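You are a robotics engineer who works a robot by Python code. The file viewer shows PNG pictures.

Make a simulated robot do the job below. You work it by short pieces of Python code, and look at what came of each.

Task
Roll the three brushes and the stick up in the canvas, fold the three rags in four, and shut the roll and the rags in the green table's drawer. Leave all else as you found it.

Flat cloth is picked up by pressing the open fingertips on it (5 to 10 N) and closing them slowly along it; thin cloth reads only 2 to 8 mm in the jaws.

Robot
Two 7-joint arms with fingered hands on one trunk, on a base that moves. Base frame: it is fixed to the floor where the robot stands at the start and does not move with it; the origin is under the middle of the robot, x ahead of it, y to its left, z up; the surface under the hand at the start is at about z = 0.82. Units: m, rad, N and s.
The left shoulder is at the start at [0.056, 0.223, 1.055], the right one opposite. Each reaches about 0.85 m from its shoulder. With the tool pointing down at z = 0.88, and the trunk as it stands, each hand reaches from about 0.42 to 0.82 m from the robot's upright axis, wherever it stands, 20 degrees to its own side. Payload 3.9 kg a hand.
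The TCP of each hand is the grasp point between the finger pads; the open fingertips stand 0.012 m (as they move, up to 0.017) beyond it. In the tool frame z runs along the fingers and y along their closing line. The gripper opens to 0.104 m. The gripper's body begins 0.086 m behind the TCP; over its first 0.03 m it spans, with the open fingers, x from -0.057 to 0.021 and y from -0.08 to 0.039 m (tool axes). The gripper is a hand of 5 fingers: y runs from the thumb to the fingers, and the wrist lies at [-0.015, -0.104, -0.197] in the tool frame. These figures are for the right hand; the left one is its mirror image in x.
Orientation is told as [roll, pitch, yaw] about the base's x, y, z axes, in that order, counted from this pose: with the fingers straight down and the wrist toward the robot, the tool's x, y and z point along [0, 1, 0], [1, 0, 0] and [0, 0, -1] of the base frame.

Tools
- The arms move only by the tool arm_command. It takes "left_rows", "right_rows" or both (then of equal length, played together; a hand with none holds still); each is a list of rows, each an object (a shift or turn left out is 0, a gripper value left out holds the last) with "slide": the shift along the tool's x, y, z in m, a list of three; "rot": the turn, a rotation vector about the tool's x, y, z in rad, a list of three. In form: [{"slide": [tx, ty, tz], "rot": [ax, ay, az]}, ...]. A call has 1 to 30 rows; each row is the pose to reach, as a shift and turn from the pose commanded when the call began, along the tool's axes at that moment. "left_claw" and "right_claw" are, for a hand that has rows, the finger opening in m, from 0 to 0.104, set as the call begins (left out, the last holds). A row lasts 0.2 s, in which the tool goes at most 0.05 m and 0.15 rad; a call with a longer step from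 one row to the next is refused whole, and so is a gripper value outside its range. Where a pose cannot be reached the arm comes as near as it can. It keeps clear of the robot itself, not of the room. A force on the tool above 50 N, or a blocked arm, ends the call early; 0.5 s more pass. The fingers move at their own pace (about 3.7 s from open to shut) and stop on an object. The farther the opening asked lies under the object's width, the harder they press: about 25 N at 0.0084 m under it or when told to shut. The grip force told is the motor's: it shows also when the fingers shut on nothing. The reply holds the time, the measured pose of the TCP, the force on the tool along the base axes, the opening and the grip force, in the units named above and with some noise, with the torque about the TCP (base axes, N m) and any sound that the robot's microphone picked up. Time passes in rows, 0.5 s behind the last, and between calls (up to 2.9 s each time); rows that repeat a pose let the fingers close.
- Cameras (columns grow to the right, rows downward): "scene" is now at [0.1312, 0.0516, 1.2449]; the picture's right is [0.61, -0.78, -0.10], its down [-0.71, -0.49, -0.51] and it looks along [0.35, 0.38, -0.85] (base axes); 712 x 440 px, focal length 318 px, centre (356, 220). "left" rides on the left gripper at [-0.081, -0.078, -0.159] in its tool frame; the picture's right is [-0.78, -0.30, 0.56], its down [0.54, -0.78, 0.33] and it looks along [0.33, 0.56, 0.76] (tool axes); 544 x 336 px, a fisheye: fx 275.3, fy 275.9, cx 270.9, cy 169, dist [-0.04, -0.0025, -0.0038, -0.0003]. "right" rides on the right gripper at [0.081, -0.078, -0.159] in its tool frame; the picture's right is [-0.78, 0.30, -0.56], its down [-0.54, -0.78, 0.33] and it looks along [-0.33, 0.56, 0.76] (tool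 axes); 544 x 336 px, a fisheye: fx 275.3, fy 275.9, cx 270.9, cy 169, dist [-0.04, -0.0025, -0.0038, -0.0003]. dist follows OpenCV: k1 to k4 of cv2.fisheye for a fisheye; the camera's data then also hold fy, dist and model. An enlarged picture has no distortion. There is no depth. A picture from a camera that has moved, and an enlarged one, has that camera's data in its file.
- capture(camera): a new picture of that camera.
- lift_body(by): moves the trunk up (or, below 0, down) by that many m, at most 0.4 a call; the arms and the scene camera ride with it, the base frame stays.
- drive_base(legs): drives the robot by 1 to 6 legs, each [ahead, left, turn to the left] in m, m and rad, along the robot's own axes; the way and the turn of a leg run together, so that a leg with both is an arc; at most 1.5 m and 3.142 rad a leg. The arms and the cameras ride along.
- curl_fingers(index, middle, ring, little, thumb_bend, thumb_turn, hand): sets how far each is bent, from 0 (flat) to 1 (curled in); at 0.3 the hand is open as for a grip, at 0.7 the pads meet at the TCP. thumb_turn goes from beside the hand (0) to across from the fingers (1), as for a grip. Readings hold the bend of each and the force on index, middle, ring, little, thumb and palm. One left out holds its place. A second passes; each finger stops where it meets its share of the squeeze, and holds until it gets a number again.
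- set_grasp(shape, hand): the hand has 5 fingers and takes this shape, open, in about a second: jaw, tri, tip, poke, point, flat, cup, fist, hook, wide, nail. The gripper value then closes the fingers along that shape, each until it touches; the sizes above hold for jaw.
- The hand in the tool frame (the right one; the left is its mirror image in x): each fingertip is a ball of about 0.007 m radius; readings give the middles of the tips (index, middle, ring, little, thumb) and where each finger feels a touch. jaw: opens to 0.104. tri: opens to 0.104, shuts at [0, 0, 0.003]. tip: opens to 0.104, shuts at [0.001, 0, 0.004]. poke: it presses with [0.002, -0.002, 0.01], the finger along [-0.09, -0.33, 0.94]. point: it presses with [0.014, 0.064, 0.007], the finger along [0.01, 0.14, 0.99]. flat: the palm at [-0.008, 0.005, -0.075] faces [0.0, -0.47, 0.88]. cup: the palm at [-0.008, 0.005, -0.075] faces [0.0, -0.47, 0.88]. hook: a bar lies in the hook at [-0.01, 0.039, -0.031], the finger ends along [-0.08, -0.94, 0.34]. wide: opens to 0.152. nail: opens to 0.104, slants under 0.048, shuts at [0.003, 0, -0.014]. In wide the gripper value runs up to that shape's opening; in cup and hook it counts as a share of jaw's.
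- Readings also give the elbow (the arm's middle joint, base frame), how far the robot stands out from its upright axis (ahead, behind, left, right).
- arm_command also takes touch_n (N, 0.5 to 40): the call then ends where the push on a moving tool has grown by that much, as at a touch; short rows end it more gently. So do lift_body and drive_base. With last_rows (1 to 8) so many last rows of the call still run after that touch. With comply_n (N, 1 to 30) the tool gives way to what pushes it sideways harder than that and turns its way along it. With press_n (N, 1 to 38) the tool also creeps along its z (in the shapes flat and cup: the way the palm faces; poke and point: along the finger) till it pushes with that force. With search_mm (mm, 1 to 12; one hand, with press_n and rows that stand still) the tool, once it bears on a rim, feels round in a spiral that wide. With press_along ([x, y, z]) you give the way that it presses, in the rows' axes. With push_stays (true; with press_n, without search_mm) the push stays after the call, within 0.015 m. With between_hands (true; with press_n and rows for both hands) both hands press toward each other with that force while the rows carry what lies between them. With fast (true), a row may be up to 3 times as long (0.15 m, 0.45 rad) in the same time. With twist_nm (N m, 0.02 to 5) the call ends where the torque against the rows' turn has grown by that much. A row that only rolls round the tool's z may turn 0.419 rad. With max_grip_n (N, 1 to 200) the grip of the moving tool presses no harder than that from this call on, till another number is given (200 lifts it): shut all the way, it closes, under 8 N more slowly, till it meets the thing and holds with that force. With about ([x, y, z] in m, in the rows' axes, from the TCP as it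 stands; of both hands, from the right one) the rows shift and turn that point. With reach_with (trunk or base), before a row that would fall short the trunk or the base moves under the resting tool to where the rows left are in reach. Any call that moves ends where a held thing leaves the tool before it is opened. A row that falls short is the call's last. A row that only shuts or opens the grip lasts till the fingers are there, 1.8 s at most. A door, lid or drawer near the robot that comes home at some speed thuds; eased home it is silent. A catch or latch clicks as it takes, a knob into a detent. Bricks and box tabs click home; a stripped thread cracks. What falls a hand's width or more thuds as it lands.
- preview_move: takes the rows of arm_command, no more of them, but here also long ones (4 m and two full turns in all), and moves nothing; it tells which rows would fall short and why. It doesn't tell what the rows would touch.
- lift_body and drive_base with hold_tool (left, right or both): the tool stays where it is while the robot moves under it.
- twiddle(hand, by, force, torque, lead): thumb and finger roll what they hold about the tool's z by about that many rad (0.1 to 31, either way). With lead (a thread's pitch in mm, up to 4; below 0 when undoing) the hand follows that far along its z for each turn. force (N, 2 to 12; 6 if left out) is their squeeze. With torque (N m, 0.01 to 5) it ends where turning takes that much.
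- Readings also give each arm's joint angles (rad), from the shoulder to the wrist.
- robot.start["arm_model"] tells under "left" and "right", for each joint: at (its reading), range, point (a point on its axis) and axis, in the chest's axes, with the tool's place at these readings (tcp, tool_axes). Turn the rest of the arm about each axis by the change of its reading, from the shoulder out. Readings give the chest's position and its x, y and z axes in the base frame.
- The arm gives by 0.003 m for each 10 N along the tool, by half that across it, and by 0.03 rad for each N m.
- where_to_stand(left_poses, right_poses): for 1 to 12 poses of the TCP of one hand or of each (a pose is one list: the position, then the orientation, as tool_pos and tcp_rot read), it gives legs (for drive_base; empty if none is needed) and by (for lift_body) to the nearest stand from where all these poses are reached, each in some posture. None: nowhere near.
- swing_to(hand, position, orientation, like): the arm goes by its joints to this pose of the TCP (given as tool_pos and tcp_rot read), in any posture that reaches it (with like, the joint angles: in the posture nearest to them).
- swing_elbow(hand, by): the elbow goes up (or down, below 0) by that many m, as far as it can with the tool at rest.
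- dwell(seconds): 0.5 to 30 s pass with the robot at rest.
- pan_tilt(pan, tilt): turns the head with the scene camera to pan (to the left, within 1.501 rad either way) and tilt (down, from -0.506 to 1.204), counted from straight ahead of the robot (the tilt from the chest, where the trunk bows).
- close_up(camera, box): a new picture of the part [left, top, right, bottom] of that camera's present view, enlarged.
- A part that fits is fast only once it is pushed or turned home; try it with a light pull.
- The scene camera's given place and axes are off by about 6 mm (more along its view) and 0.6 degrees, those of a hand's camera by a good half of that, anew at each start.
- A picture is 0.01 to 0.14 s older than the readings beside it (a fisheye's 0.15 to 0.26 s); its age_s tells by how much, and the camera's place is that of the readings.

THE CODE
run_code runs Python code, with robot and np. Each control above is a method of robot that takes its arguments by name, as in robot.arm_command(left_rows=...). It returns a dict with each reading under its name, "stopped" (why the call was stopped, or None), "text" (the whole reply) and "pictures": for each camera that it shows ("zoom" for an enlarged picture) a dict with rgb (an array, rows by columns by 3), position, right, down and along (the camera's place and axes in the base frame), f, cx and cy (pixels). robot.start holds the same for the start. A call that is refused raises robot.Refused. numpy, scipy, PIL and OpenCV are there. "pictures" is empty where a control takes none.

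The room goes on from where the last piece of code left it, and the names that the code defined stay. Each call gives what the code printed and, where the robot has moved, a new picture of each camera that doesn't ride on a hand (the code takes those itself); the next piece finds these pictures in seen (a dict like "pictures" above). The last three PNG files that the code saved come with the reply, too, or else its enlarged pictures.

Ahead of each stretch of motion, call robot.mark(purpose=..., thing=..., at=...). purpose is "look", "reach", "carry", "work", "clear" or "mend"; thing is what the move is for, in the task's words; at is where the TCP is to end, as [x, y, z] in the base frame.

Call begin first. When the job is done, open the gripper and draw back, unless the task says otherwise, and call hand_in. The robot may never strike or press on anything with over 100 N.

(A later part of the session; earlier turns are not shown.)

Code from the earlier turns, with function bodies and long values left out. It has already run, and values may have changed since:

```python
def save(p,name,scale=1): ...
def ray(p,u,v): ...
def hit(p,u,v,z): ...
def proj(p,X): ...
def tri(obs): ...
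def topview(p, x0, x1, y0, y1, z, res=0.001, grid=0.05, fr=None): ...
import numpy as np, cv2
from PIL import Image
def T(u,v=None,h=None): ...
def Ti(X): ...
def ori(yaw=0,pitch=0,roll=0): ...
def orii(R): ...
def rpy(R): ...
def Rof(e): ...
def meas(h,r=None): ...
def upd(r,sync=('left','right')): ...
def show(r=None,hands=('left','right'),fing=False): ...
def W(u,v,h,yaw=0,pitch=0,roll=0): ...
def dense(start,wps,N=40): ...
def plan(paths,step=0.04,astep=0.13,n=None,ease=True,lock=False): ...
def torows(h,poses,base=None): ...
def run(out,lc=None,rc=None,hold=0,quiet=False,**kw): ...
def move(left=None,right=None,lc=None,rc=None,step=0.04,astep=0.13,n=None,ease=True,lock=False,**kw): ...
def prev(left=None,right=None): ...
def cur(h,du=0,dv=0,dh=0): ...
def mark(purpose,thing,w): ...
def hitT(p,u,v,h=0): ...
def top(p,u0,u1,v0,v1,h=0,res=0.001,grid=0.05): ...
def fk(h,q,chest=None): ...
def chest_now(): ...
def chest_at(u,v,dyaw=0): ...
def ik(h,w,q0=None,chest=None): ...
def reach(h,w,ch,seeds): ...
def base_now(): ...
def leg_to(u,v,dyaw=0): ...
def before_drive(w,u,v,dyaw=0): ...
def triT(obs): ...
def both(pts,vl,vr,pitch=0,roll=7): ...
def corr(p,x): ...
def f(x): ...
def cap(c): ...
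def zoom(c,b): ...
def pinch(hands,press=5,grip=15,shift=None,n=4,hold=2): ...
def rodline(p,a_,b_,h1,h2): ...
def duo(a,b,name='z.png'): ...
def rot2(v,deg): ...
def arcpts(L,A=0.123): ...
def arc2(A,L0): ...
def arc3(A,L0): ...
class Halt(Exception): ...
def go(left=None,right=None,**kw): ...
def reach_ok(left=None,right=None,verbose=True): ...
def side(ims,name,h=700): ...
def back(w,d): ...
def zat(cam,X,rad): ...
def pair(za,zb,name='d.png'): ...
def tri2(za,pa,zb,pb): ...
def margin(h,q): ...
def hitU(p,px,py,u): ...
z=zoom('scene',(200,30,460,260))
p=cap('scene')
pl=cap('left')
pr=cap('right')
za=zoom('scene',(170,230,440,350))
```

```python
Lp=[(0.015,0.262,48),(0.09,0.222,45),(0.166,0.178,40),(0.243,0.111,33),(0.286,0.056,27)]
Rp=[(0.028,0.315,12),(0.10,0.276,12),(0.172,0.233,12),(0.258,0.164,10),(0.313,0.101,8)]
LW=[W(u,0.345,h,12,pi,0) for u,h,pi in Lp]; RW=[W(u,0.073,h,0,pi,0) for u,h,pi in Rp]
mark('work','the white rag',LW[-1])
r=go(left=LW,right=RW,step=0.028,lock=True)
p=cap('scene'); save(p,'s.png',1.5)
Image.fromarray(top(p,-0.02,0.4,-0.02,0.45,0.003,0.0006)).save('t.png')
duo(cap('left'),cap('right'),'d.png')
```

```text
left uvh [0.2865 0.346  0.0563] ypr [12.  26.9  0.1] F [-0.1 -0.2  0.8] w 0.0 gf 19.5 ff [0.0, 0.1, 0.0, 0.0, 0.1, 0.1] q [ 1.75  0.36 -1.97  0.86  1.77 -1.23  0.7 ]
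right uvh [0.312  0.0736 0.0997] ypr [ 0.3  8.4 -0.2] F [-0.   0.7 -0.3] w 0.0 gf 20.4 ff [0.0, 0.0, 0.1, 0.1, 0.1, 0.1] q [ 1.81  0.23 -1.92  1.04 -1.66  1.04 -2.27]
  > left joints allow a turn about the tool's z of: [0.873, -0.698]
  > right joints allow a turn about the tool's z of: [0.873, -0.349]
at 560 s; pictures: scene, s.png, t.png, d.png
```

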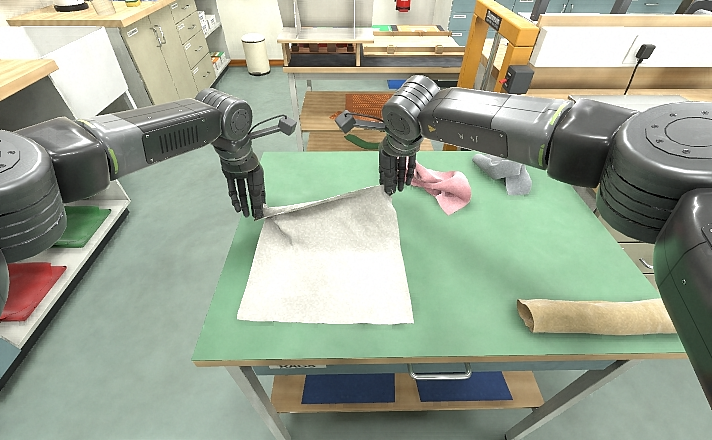

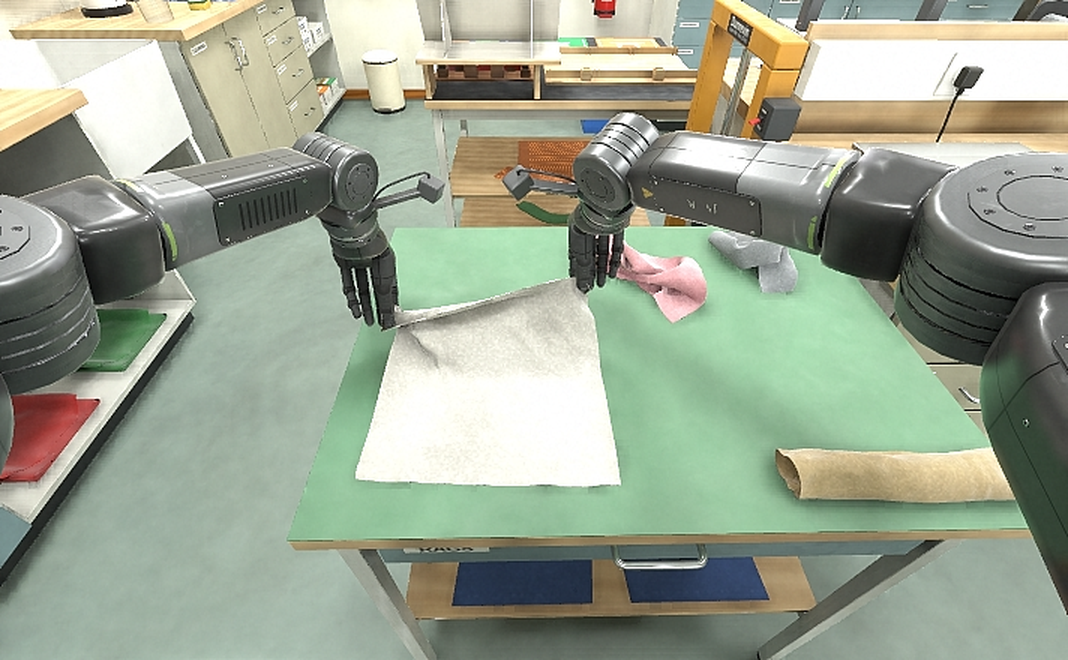

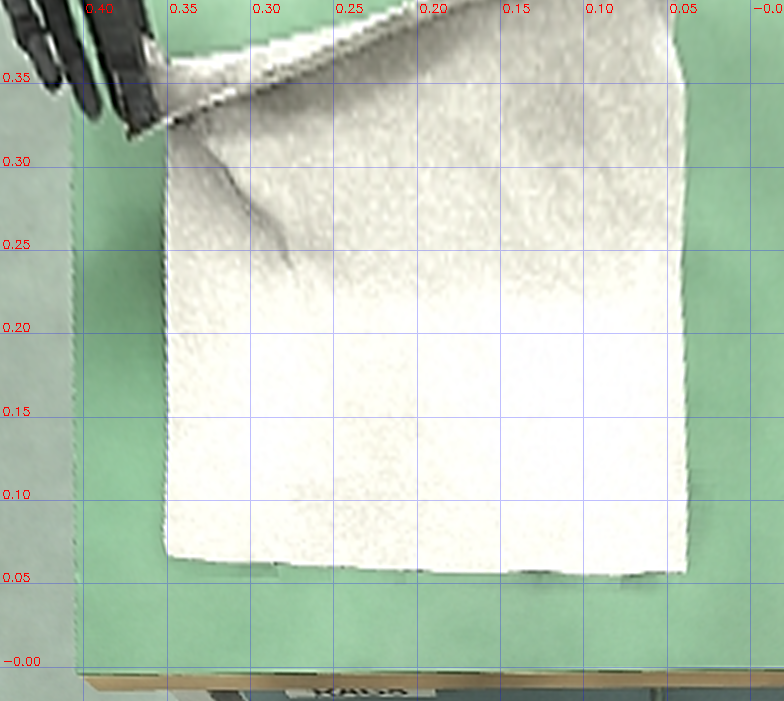

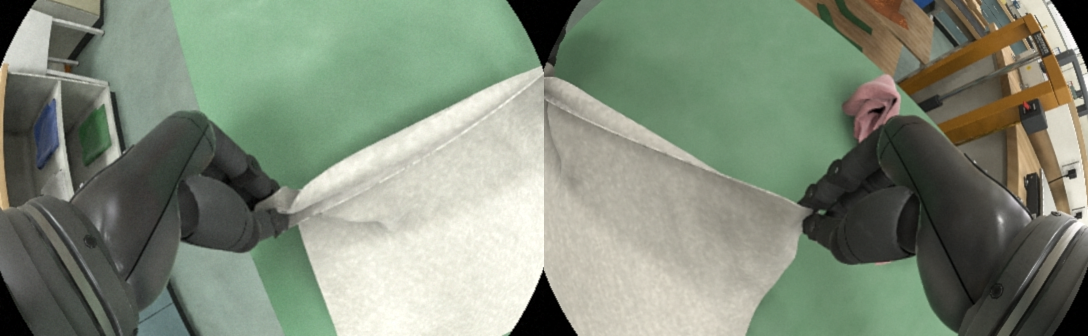

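```python
LW=[W(0.235,0.343,0.105,12,38,0),W(0.16,0.341,0.088,10,48,0),W(0.108,0.340,0.05,8,52,0),W(0.084,0.339,0.027,8,52,0)]
RW=[W(0.235,0.066,0.135,0,0,0),W(0.155,0.061,0.108,0,-8,0),W(0.098,0.059,0.056,0,-13,0),W(0.070,0.058,0.024,0,-14,0)]
mark('work','the white rag',LW[-1])
r=go(left=LW,right=RW,step=0.025,lock=True)
p=cap('scene'); save(p,'s.png',1.5)
Image.fromarray(top(p,-0.02,0.3,-0.02,0.45,0.008,0.0005)).save('t.png')
duo(cap('left'),cap('right'),'d.png')
```

```text
left uvh [0.0839 0.3382 0.027 ] ypr [ 8.  51.9 -0.4] F [-0.3  0.5  0.8] w 0.0 gf 20.1 ff [0.0, 0.0, 0.0, 0.0, 0.0, 0.0] q [ 1.76  0.66 -2.    1.5   1.91 -1.38  0.9 ]
right uvh [0.0694 0.0587 0.0237] ypr [ -0.2 -14.    0.2] F [-0.4 -0.1 -0.3] w 0.0 gf 20.4 ff [0.0, 0.1, 0.0, 0.1, 0.0, 0.0] q [ 1.79  0.49 -2.22  2.33 -2.74  1.47 -1.  ]
  > left joints allow a turn about the tool's z of: [1.92, -1.571]
  > right joints allow a turn about the tool's z of: [5.061, -0.175]
at 564 s; pictures: scene, s.png, t.png, d.png
```

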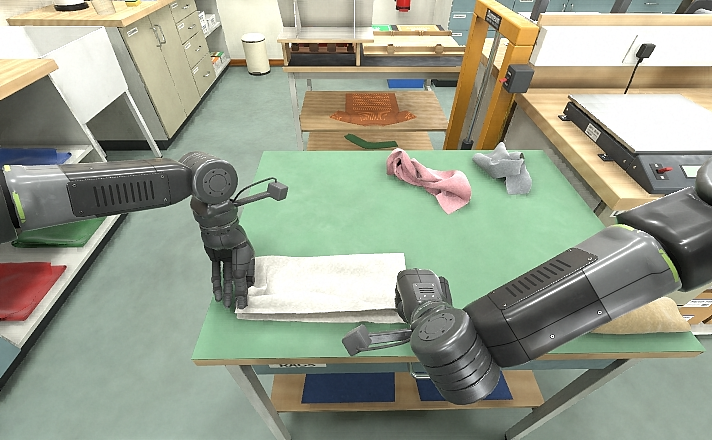

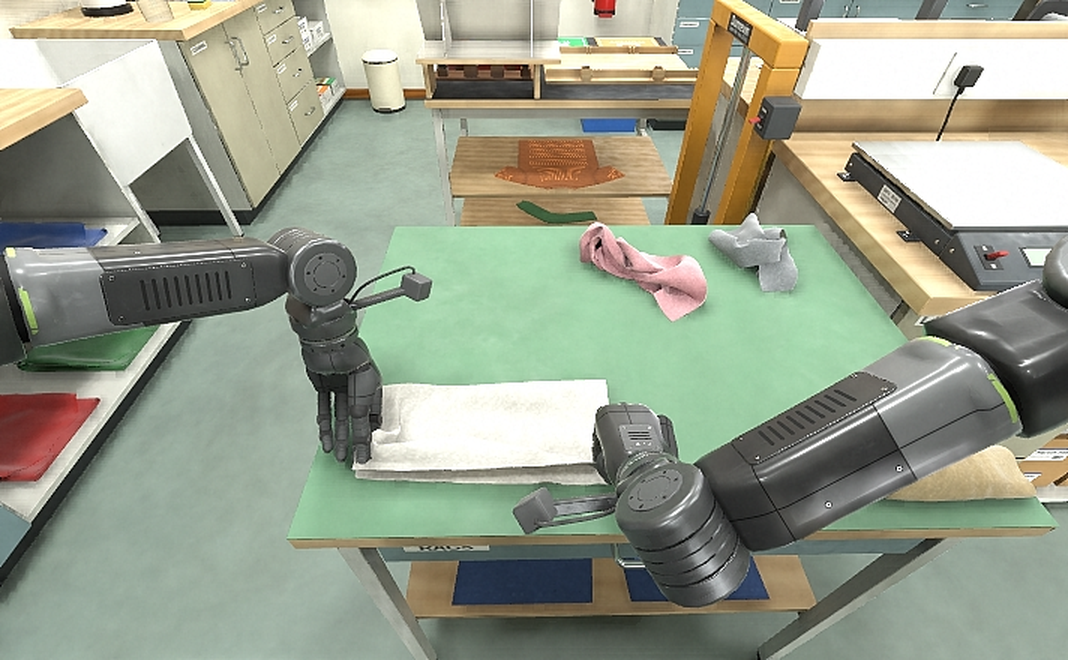

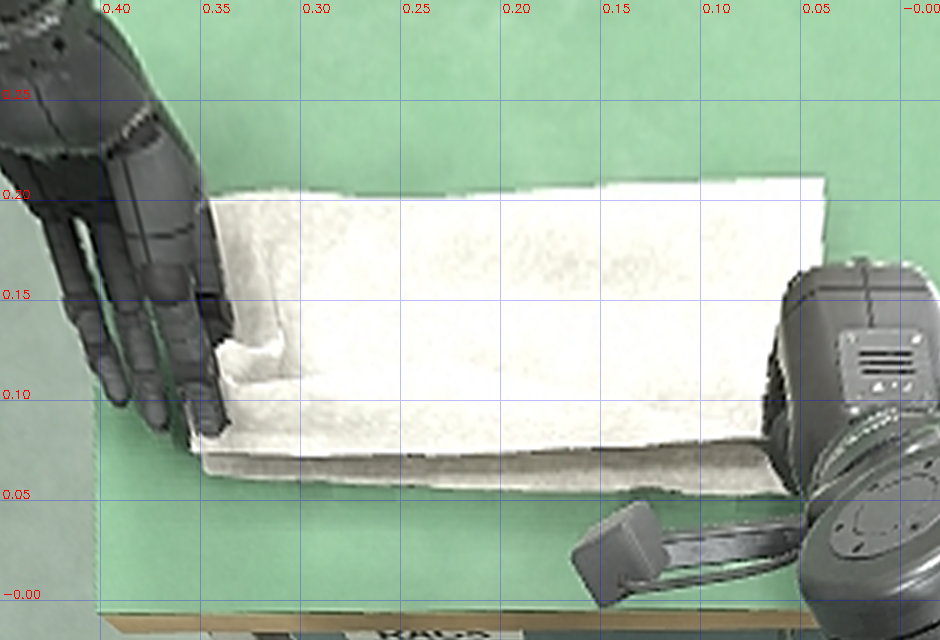

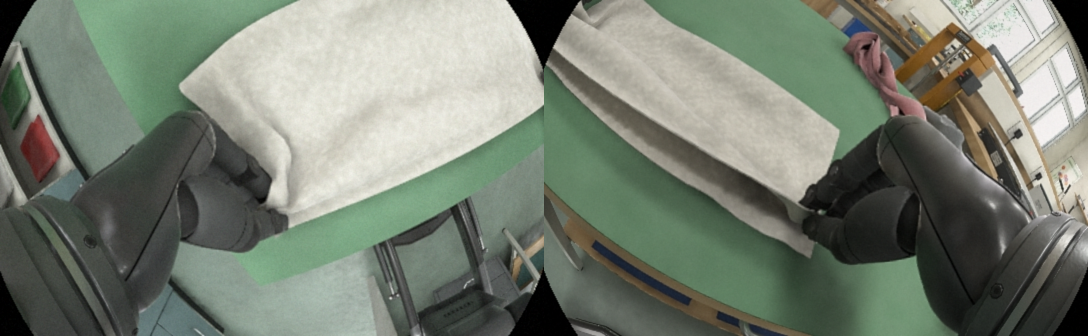

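```python
mark('clear','the white rag',W(0.09,0.42,0.08))
r=move(left=[cur('left',0,0.004,0.002)],right=[cur('right',-0.004,-0.003,0.0)],lc=0.024,rc=0.024,n=3,ease=False,quiet=True)
r=go(left=[W(0.083,0.372,0.032,8,48,0),W(0.09,0.41,0.07,6,30,0),W(0.12,0.43,0.10,0,10,0)],
     right=[W(0.06,0.028,0.03,0,-13,0),W(0.08,0.015,0.06,0,-9,0),W(0.13,0.03,0.075,0,-3,2)],step=0.03)
p=cap('scene')
z=zoom('scene',(220,235,440,340))
Image.fromarray(top(z,0.02,0.26,0.0,0.4,0.006,0.0004)).save('t.png'); save(z,'z.png',1.5)
duo(cap('left'),cap('right'),'d.png')
```

```text
left uvh [0.1202 0.4305 0.0989] ypr [-0.1 10.1  0.2] F [-0.1  0.2  0.3] w 0.0244 gf 0.0 ff [0.0, 0.0, 0.0, 0.1, 0.1, 0.1] q [ 2.    1.11 -2.01  2.02  1.26 -1.12  1.  ]
right uvh [0.1304 0.0308 0.075 ] ypr [-0.1 -2.9  1.9] F [-0.2 -0.4 -0.5] w 0.0255 gf 0.0 ff [0.0, 0.1, 0.0, 0.1, 0.0, 0.1] q [ 2.01  0.63 -2.17  2.12 -2.29  1.06 -1.38]
  > left joints allow a turn about the tool's z of: [3.491, -2.443]
  > right joints allow a turn about the tool's z of: [5.236, -0.698]
at 568 s; pictures: scene, t.png, z.png, d.png
```

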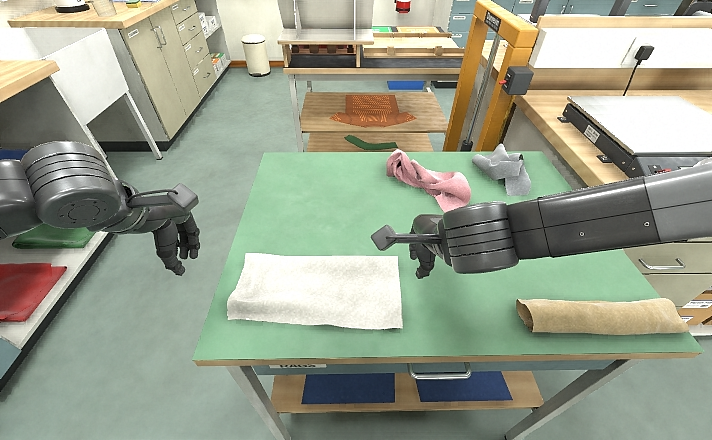

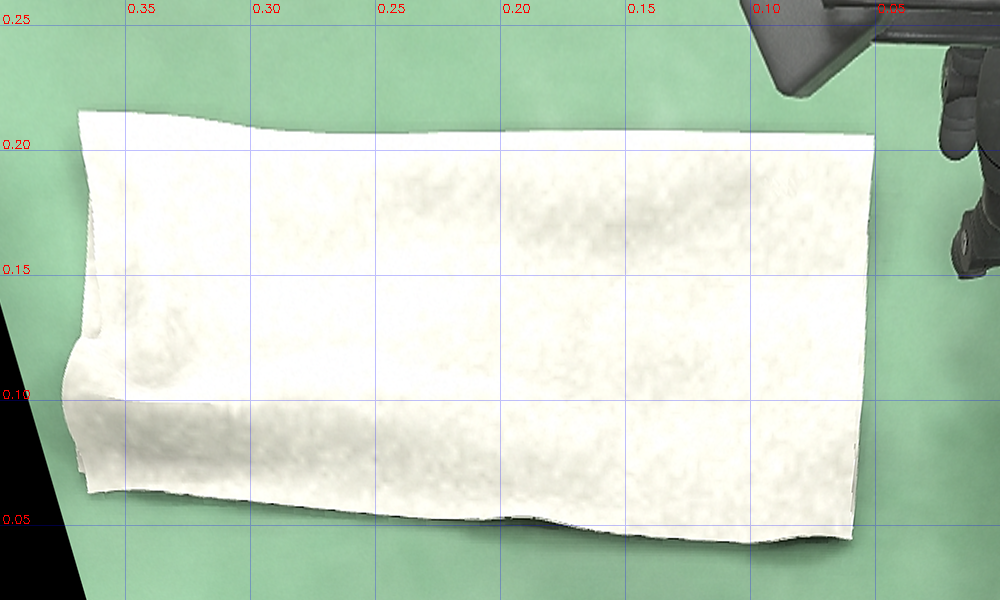

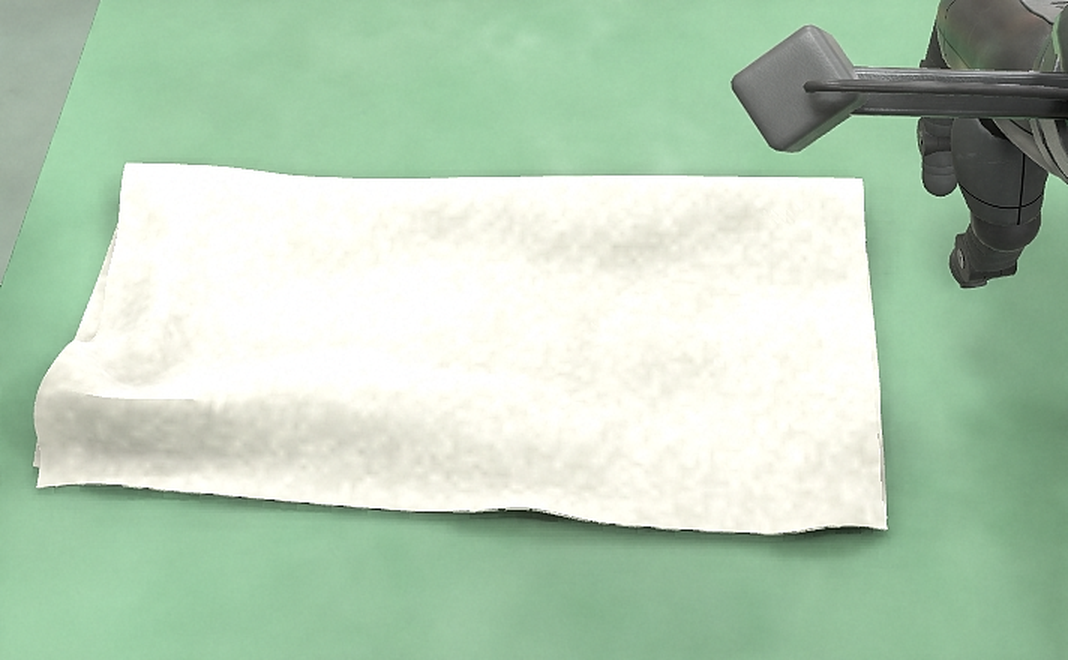

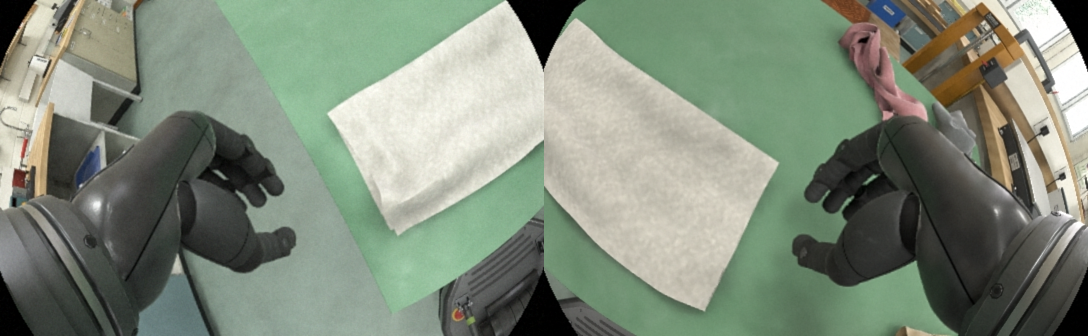

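```python
w=W(0.131,0.2105,0.0195,-92.5,-2,0)
mark('reach','the white rag',w)
r=go(left=[W(0.13,0.30,0.085,-55,2,0),W(0.131,0.2125,0.045,-90,-2,0),w],right=[W(0.17,-0.09,0.09,0,-3,2)],lc=0.072,step=0.035,astep=0.14)
show(hands=['left'],fing=True)
mark('work','the white rag',w)
r=pinch(['left'],press=7,grip=20,n=6,hold=3)
show(hands=['left'],fing=True)
a=cap('left')
r=go(left=[cur('left',0,0,0.05)],step=0.025)
z=zoom('scene',(200,190,440,340)); save(z,'z.png',1.5)
duo(a,cap('left'),'d.png'); save(cap('right'),'r.png',1.5)
```

```text
left uvh [0.1313 0.2103 0.0205] ypr [-92.4  -1.8  -0.2] F [0.3 0.7 0.6] w 0.072 gf 0.1 ff [0.0, 0.0, 0.0, 0.1, 0.0, 0.0] q [ 1.56  0.63 -1.74  1.57  2.03 -0.85 -0.9 ]
right uvh [ 0.1703 -0.0909  0.0892] ypr [-0.2 -3.3  2. ] F [-0.1 -0.2 -0.6] w 0.0255 gf 0.1 ff [0.0, 0.1, 0.1, 0.0, 0.0, 0.0] q [ 2.03  0.97 -2.16  2.   -2.19  0.9  -1.83]
  > left joints allow a turn about the tool's z of: [2.443, -0.349]
  > right joints allow a turn about the tool's z of: [5.411, -0.524]
left uvh [0.1313 0.2103 0.0205] ypr [-92.4  -1.8  -0.2] F [0.3 0.7 0.6] w 0.072 gf 0.1 ff [0.0, 0.0, 0.0, 0.1, 0.0, 0.0] q [ 1.56  0.63 -1.74  1.57  2.03 -0.85 -0.9 ]
  tips [[0.1236, 0.1672, 0.0178], [0.1408, 0.1671, 0.0181], [0.1562, 0.1657, 0.0219], [0.1718, 0.1636, 0.035], [0.1334, 0.2544, 0.0163]] bend [0.42, 0.42, 0.43, 0.42, 0.43, 0.99]
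  > left joints allow a turn about the tool's z of: [2.443, -0.349]
  > right joints allow a turn about the tool's z of: [5.411, -0.524]
left uvh [0.1317 0.2093 0.0139] ypr [-92.4  -1.8   0.1] F [0.9 1.5 6.6] w 0.0 gf 19.9 ff [0.0, 0.0, 0.1, 0.1, 0.0, 0.1] q [ 1.54  0.62 -1.74  1.56  2.02 -0.84 -0.91]
  > left joints allow a turn about the tool's z of: [2.269, -0.349]
left uvh [0.1317 0.2093 0.0139] ypr [-92.4  -1.8   0.1] F [0.9 1.5 6.6] w 0.0 gf 19.9 ff [0.0, 0.0, 0.1, 0.1, 0.0, 0.1] q [ 1.54  0.62 -1.74  1.56  2.02 -0.84 -0.91]
  tips [[0.1248, 0.2084, 0.0107], [0.1448, 0.2079, 0.0096], [0.1586, 0.2085, 0.0147], [0.1749, 0.2062, 0.026], [0.132, 0.2228, 0.0103]] bend [0.71, 0.71, 0.72, 0.72, 0.66, 1.0]
  > left joints allow a turn about the tool's z of: [2.269, -0.349]
left uvh [0.131  0.2096 0.0608] ypr [-92.4  -1.8  -0.2] F [0.1 0.4 0.6] w 0.0 gf 19.9 ff [0.0, 0.0, 0.0, 0.0, 0.0, 0.0] q [ 1.61  0.64 -1.69  1.6   2.03 -0.92 -0.84]
  > left joints allow a turn about the tool's z of: [2.443, -0.524]
at 579 s; pictures: scene, z.png, d.png, r.png
```

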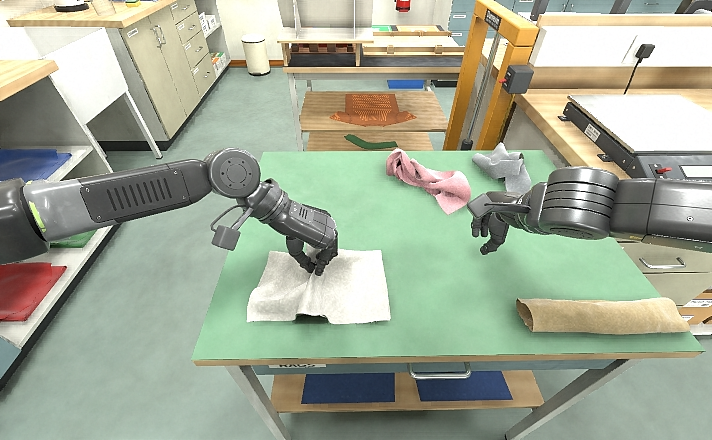

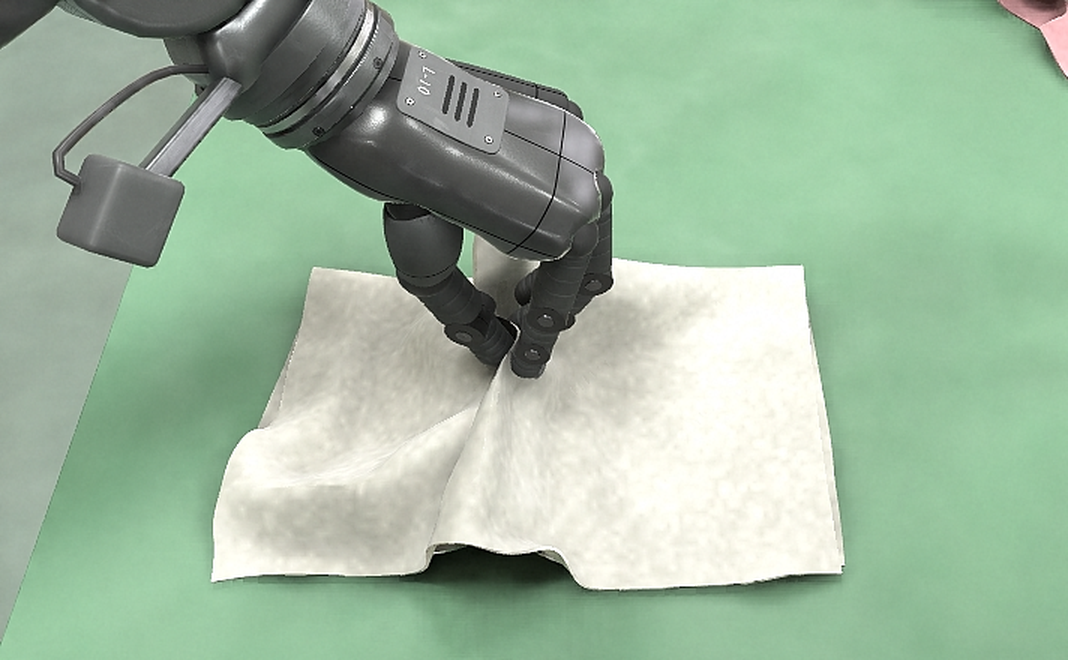

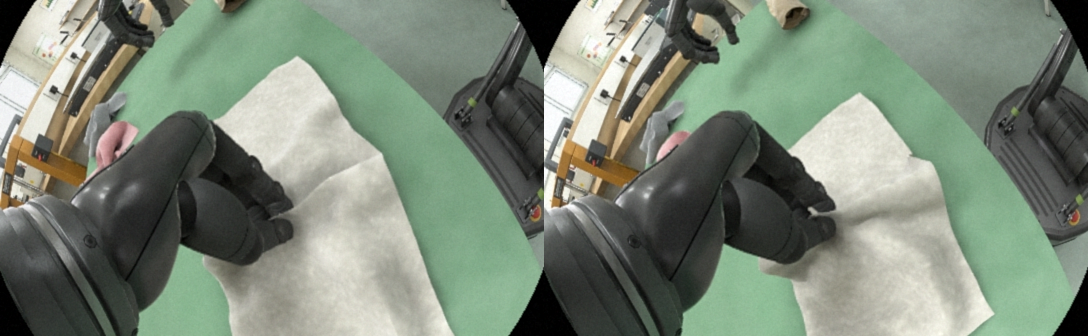

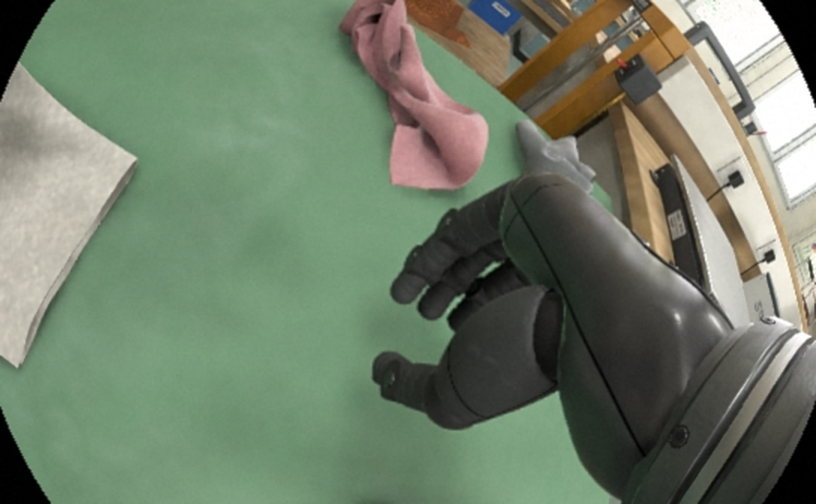

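```python
mark('work','the white rag',W(0.125,0.19,0.18))
r=go(left=[W(0.13,0.21,0.14,-92,-2,0),W(0.125,0.19,0.18,-91,-2,0)],step=0.025)
robot.dwell(seconds=0.5)
z=zoom('scene',(220,150,440,340)); save(z,'z.png',1.7)
duo(cap('left'),cap('right'),'d.png')
```

```text
left uvh [0.1246 0.1901 0.1796] ypr [-91.3  -2.   -0.1] F [0.5 1.1 0.3] w 0.0 gf 20.5 ff [0.0, 0.0, 0.1, 0.0, 0.0, 0.1] q [ 1.82  0.62 -1.63  1.62  2.12 -1.05 -0.68]
  > left joints allow a turn about the tool's z of: [2.269, -3.84]
at 583 s; pictures: scene, z.png, d.png
```

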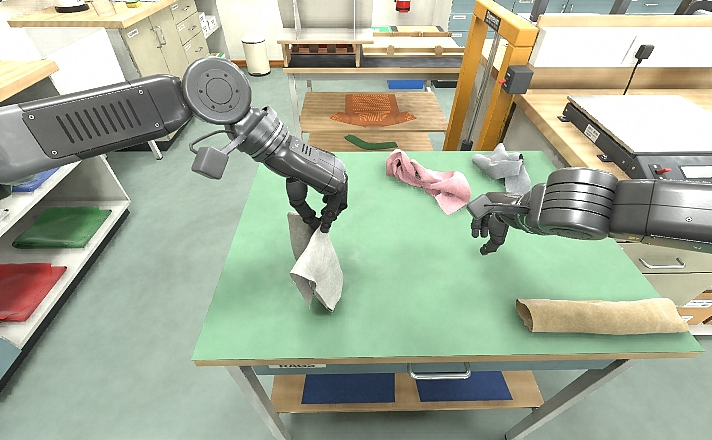

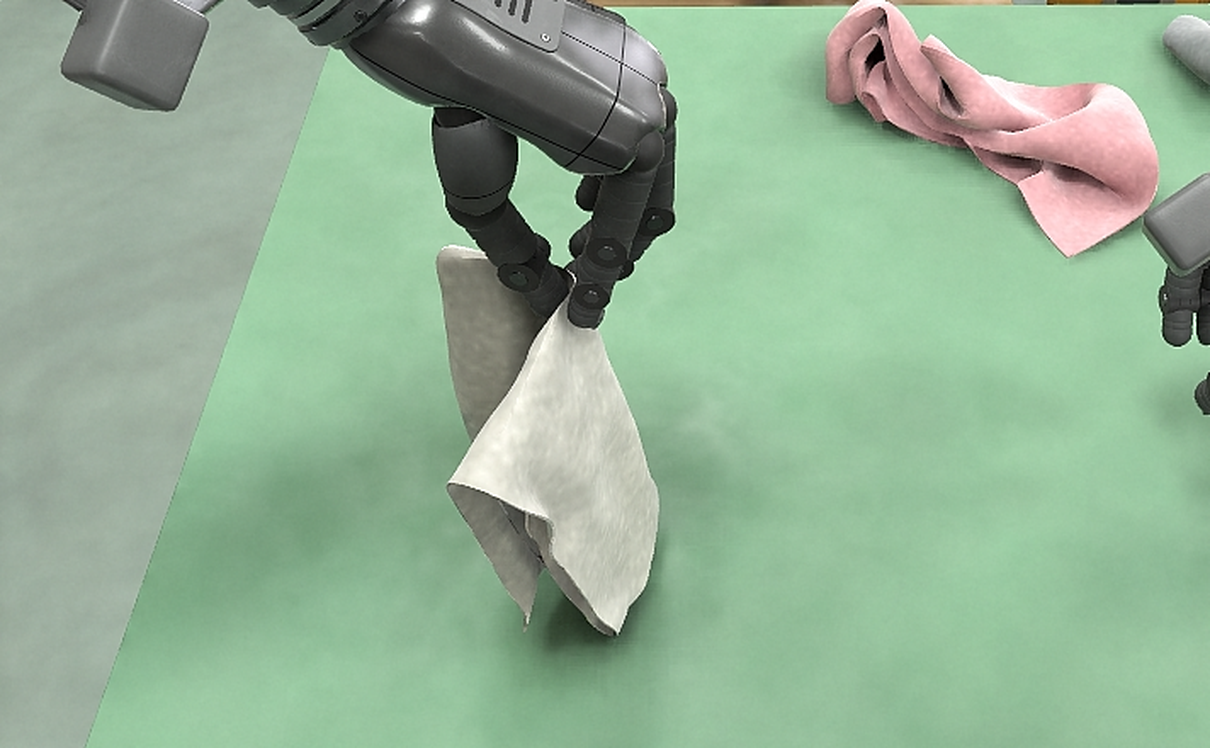

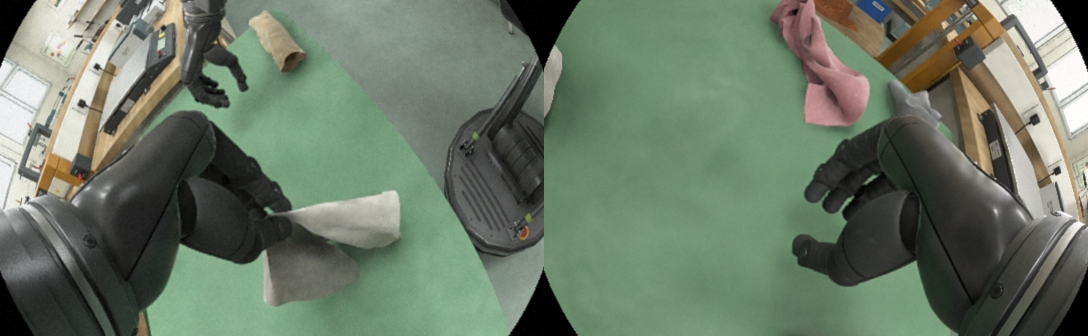

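```python
LW=[W(0.115,0.30,0.19,-90,0,0),W(0.11,0.385,0.182,-90,4,0),W(0.11,0.372,0.158,-90,10,0),W(0.11,0.332,0.128,-90,20,0),W(0.11,0.285,0.09,-90,30,0),W(0.11,0.248,0.053,-90,40,0),W(0.11,0.225,0.03,-90,46,0)]
mark('work','the white rag',LW[-1])
r=go(left=LW,step=0.025)
z=zoom('scene',(200,170,420,360)); save(z,'z.png',1.7)
duo(cap('left'),cap('right'),'d.png')
```

```text
left uvh [0.1108 0.2247 0.0301] ypr [-89.2  45.9   0.7] F [0.9 1.1 1.2] w 0.0 gf 20.1 ff [0.0, 0.0, 0.0, 0.1, 0.0, 0.1] q [ 1.77  0.2  -1.96  1.48  1.67 -1.36 -0.31]
  > left joints allow a turn about the tool's z of: [1.222, -2.443]
at 587 s; pictures: scene, z.png, d.png
```

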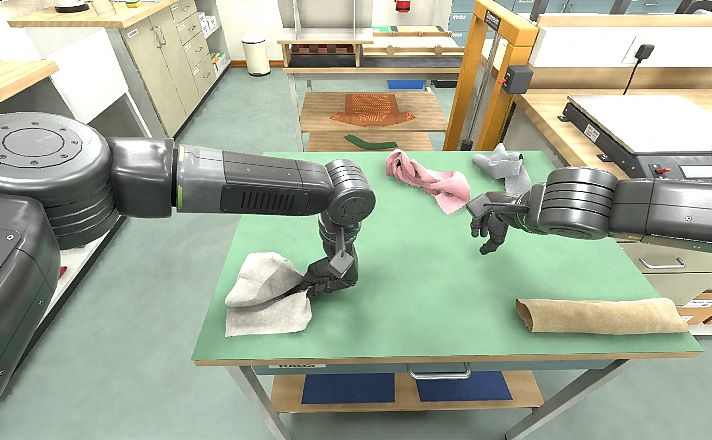

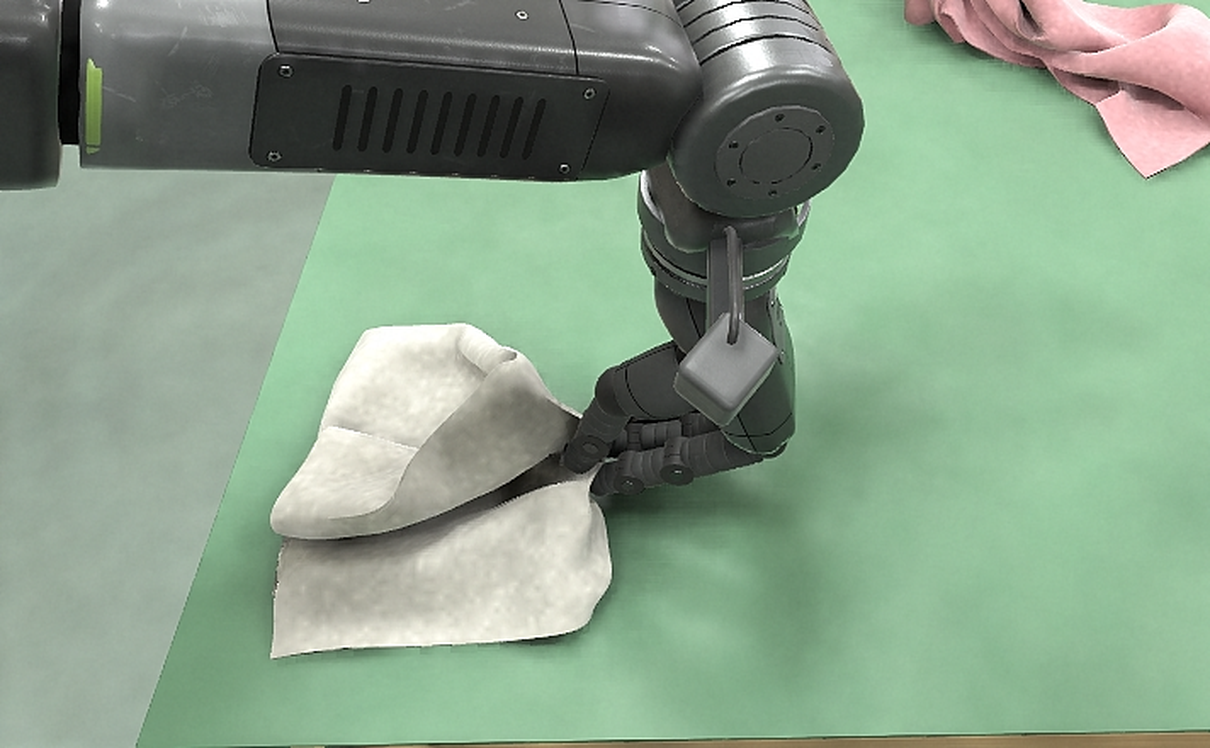

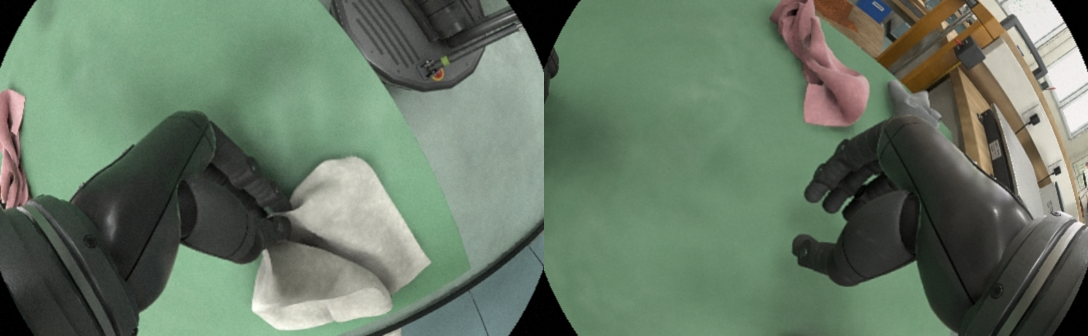

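```python
za=zoom('scene',(215,245,335,345)); zb=zoom('left',(240,140,445,336)); save(za,'z.png',2); save(zb,'l.png',1.6)
```

```text
at 587 s; pictures: z.png, l.png
```

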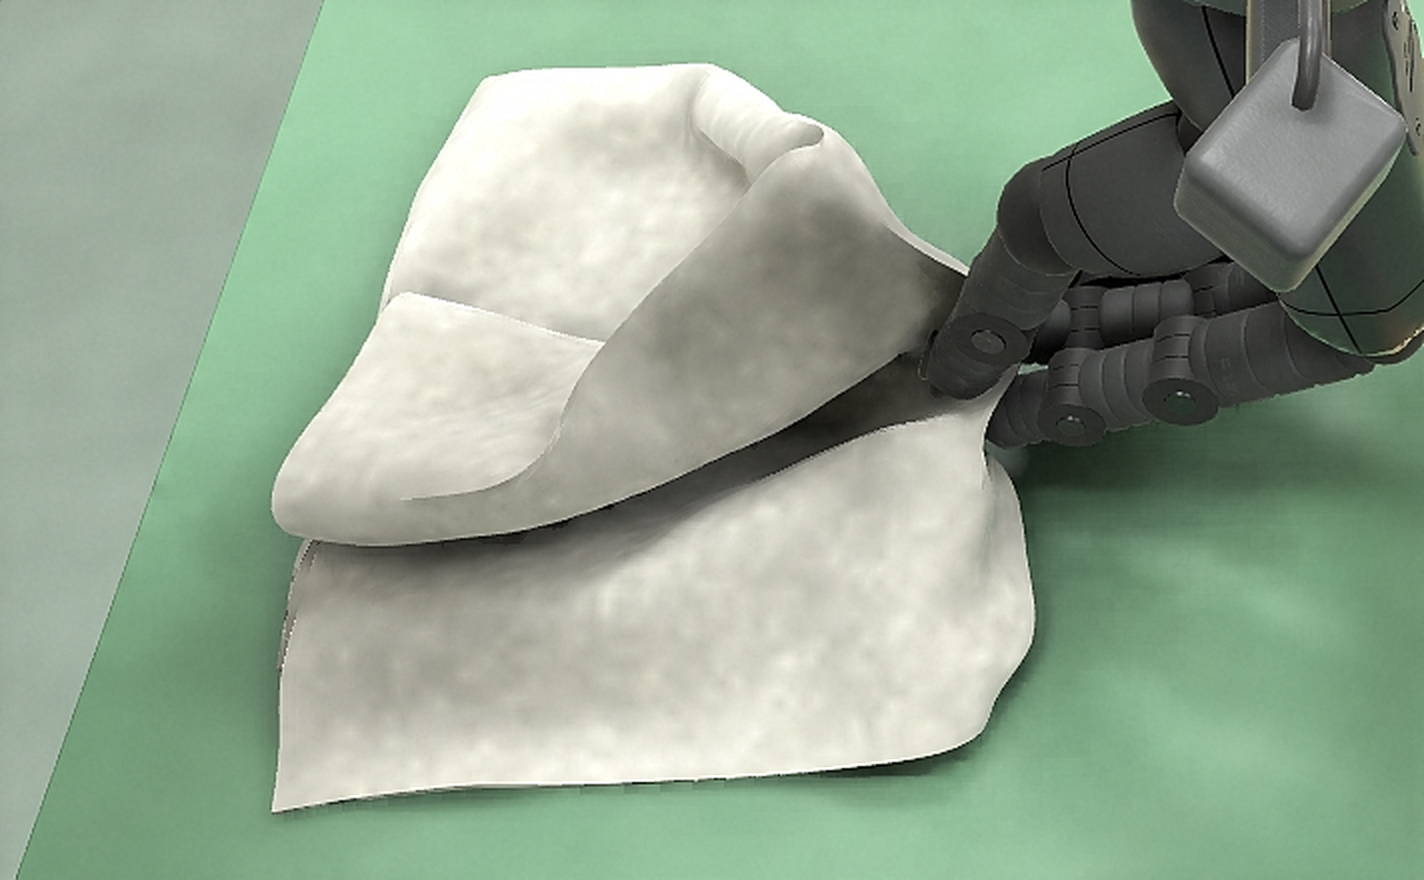

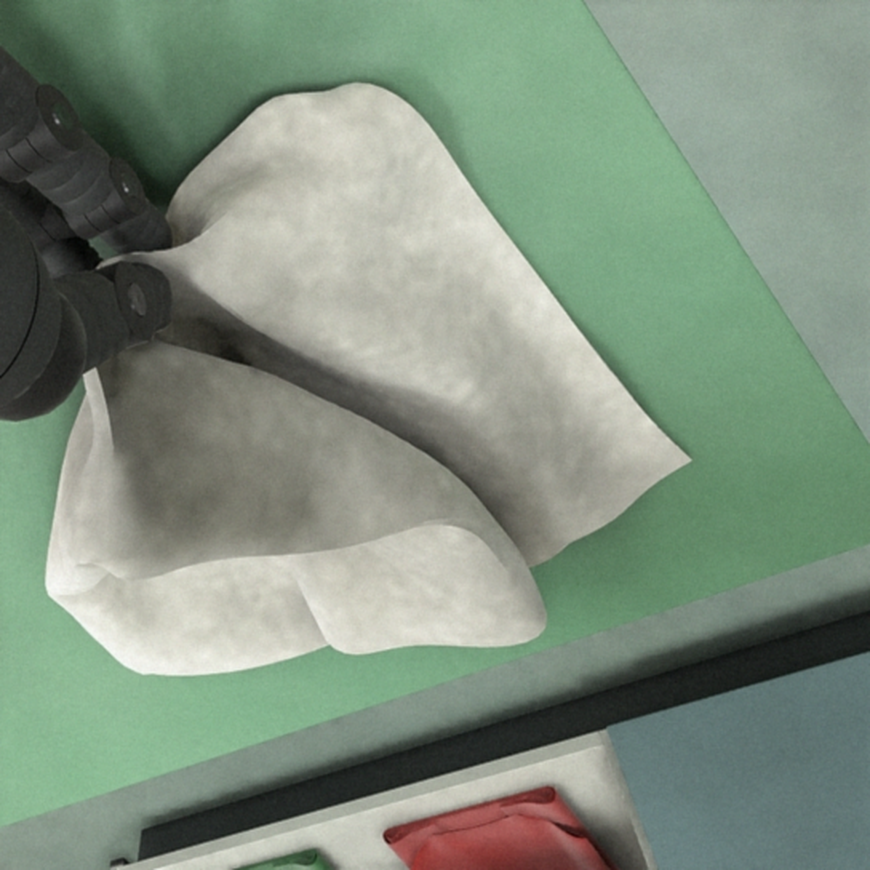

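```python
mark('clear','the white rag',W(0.12,0.2,0.10))
r=move(left=[cur('left',0,0.0,0.002)],lc=0.026,n=3,ease=False,quiet=True)
r=go(left=[W(0.11,0.19,0.036,-90,42,0),W(0.115,0.18,0.075,-75,28,0),W(0.12,0.24,0.115,-30,5,0)],step=0.03,astep=0.14)
za=zoom('scene',(215,245,335,345)); save(za,'z.png',2)
pl=cap('left'); save(pl,'l.png',2)
```

```text
left uvh [0.1203 0.2399 0.1156] ypr [-30.3   5.1   0.1] F [0.4 0.6 0.6] w 0.0255 gf 0.1 ff [0.0, 0.0, 0.0, 0.0, 0.0, 0.0] q [ 1.94  0.71 -1.89  2.01  1.28 -0.98  0.91]
  > left joints allow a turn about the tool's z of: [3.316, -2.793]
at 591 s; pictures: scene, z.png, l.png
```

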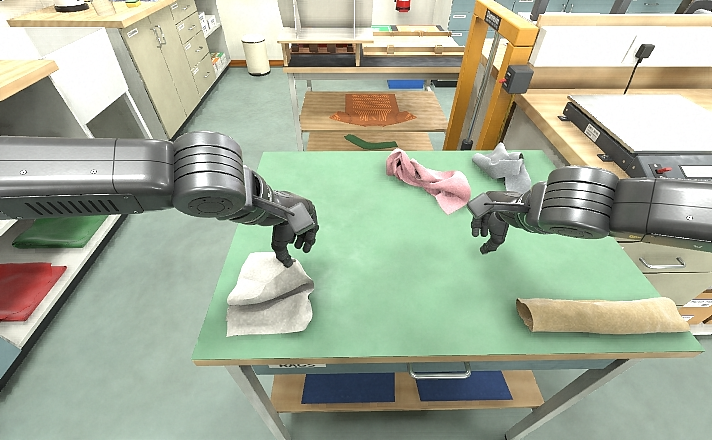

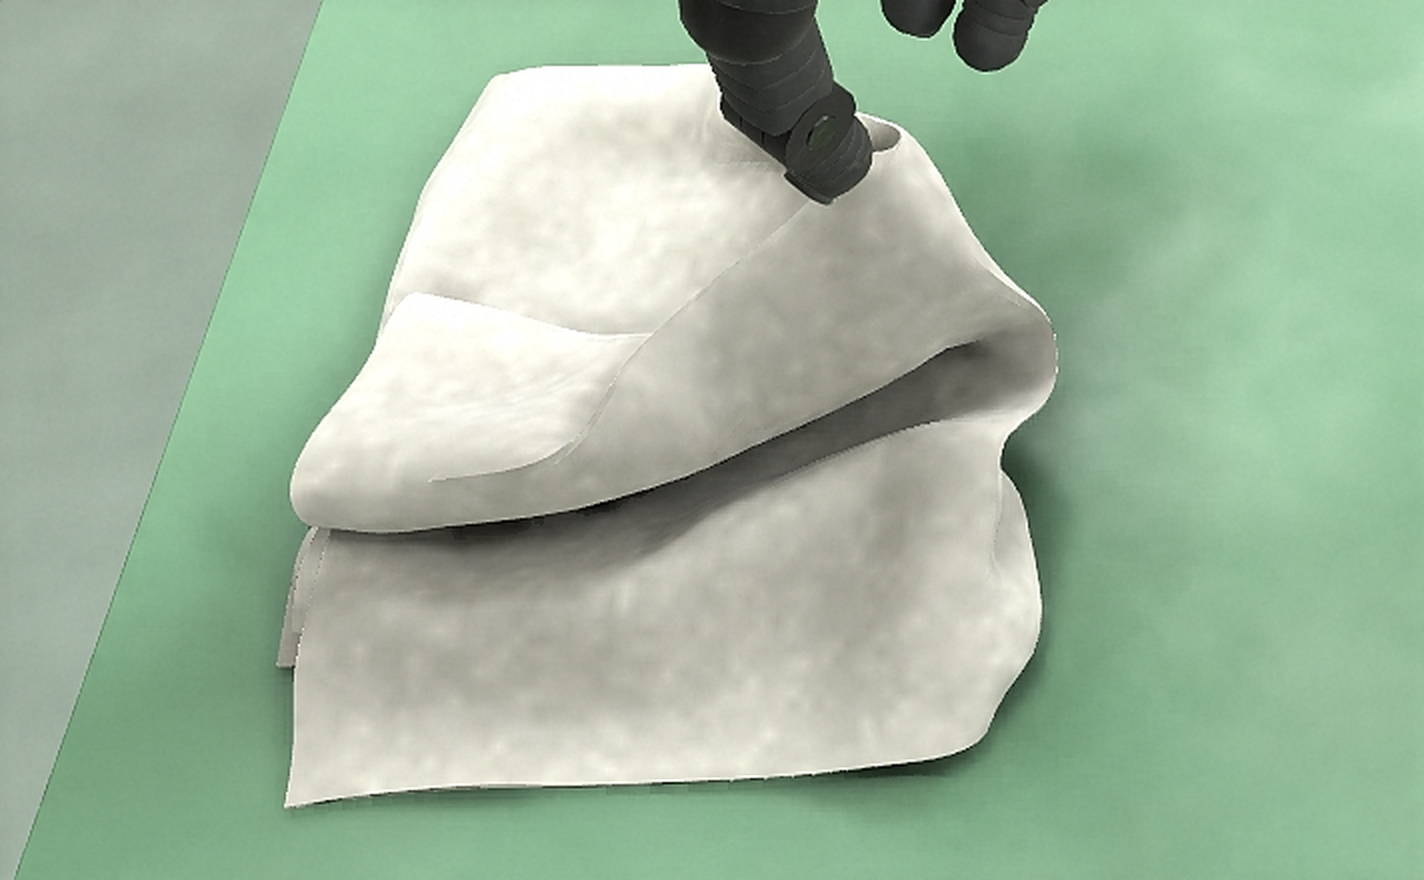

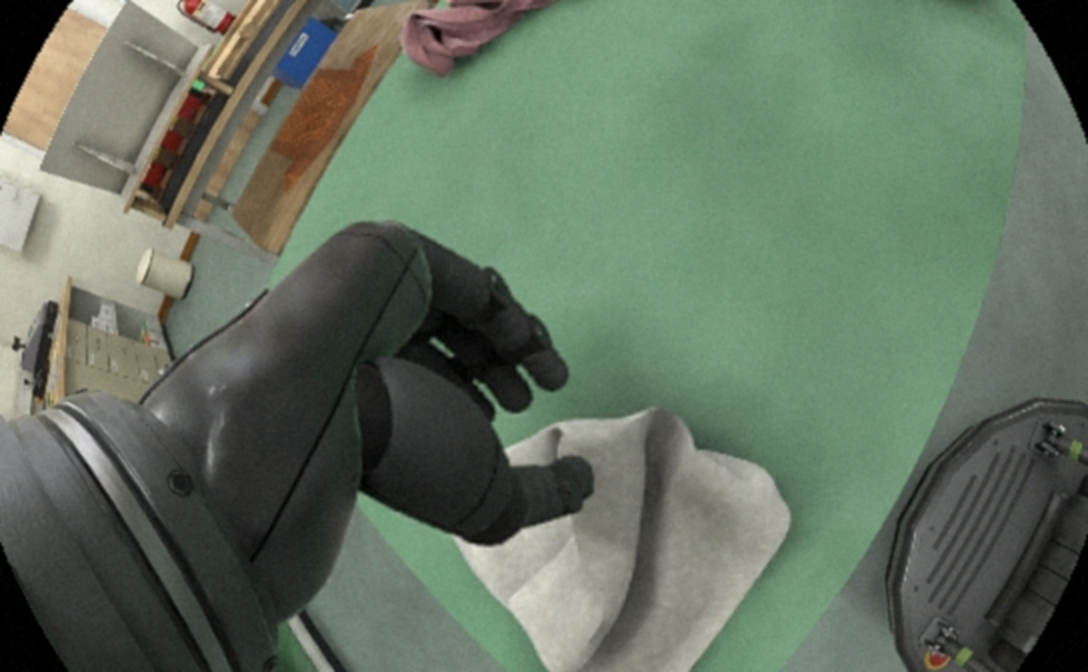

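```python
zb=zoom('left',(215,180,410,336)); save(zb,'l.png',1.6)
for n_,(x,y,h) in dict(botfar=(495,75,0.006),botnear=(277,665,0.003),topnear=(287,805,0.004),flap=(410,293,0.03),over=(292,490,0.035),nearfold=(985,740,0.008),foldmid=(1055,350,0.025),farfold=(720,65,0.01),farfold2=(900,130,0.04)).items(): print(n_,hitT(za,x/2,y/2,h))
Image.fromarray(np.hstack([top(za,0.0,0.26,0.17,0.41,0.02,0.0004),top(zb,0.0,0.26,0.17,0.41,0.02,0.0004)])).save('t.png')
```

```text
botfar [0.2124 0.3568 0.006 ]
botnear [0.0623 0.367  0.003 ]
topnear [0.0326 0.3566 0.004 ]
flap [0.1324 0.3515 0.03  ]
over [0.082 0.361 0.035]
nearfold [0.0426 0.2242 0.008 ]
foldmid [0.1207 0.2156 0.025 ]
farfold [0.2119 0.303  0.01  ]
farfold2 [0.1677 0.2519 0.04  ]
at 591 s; pictures: l.png, t.png
```

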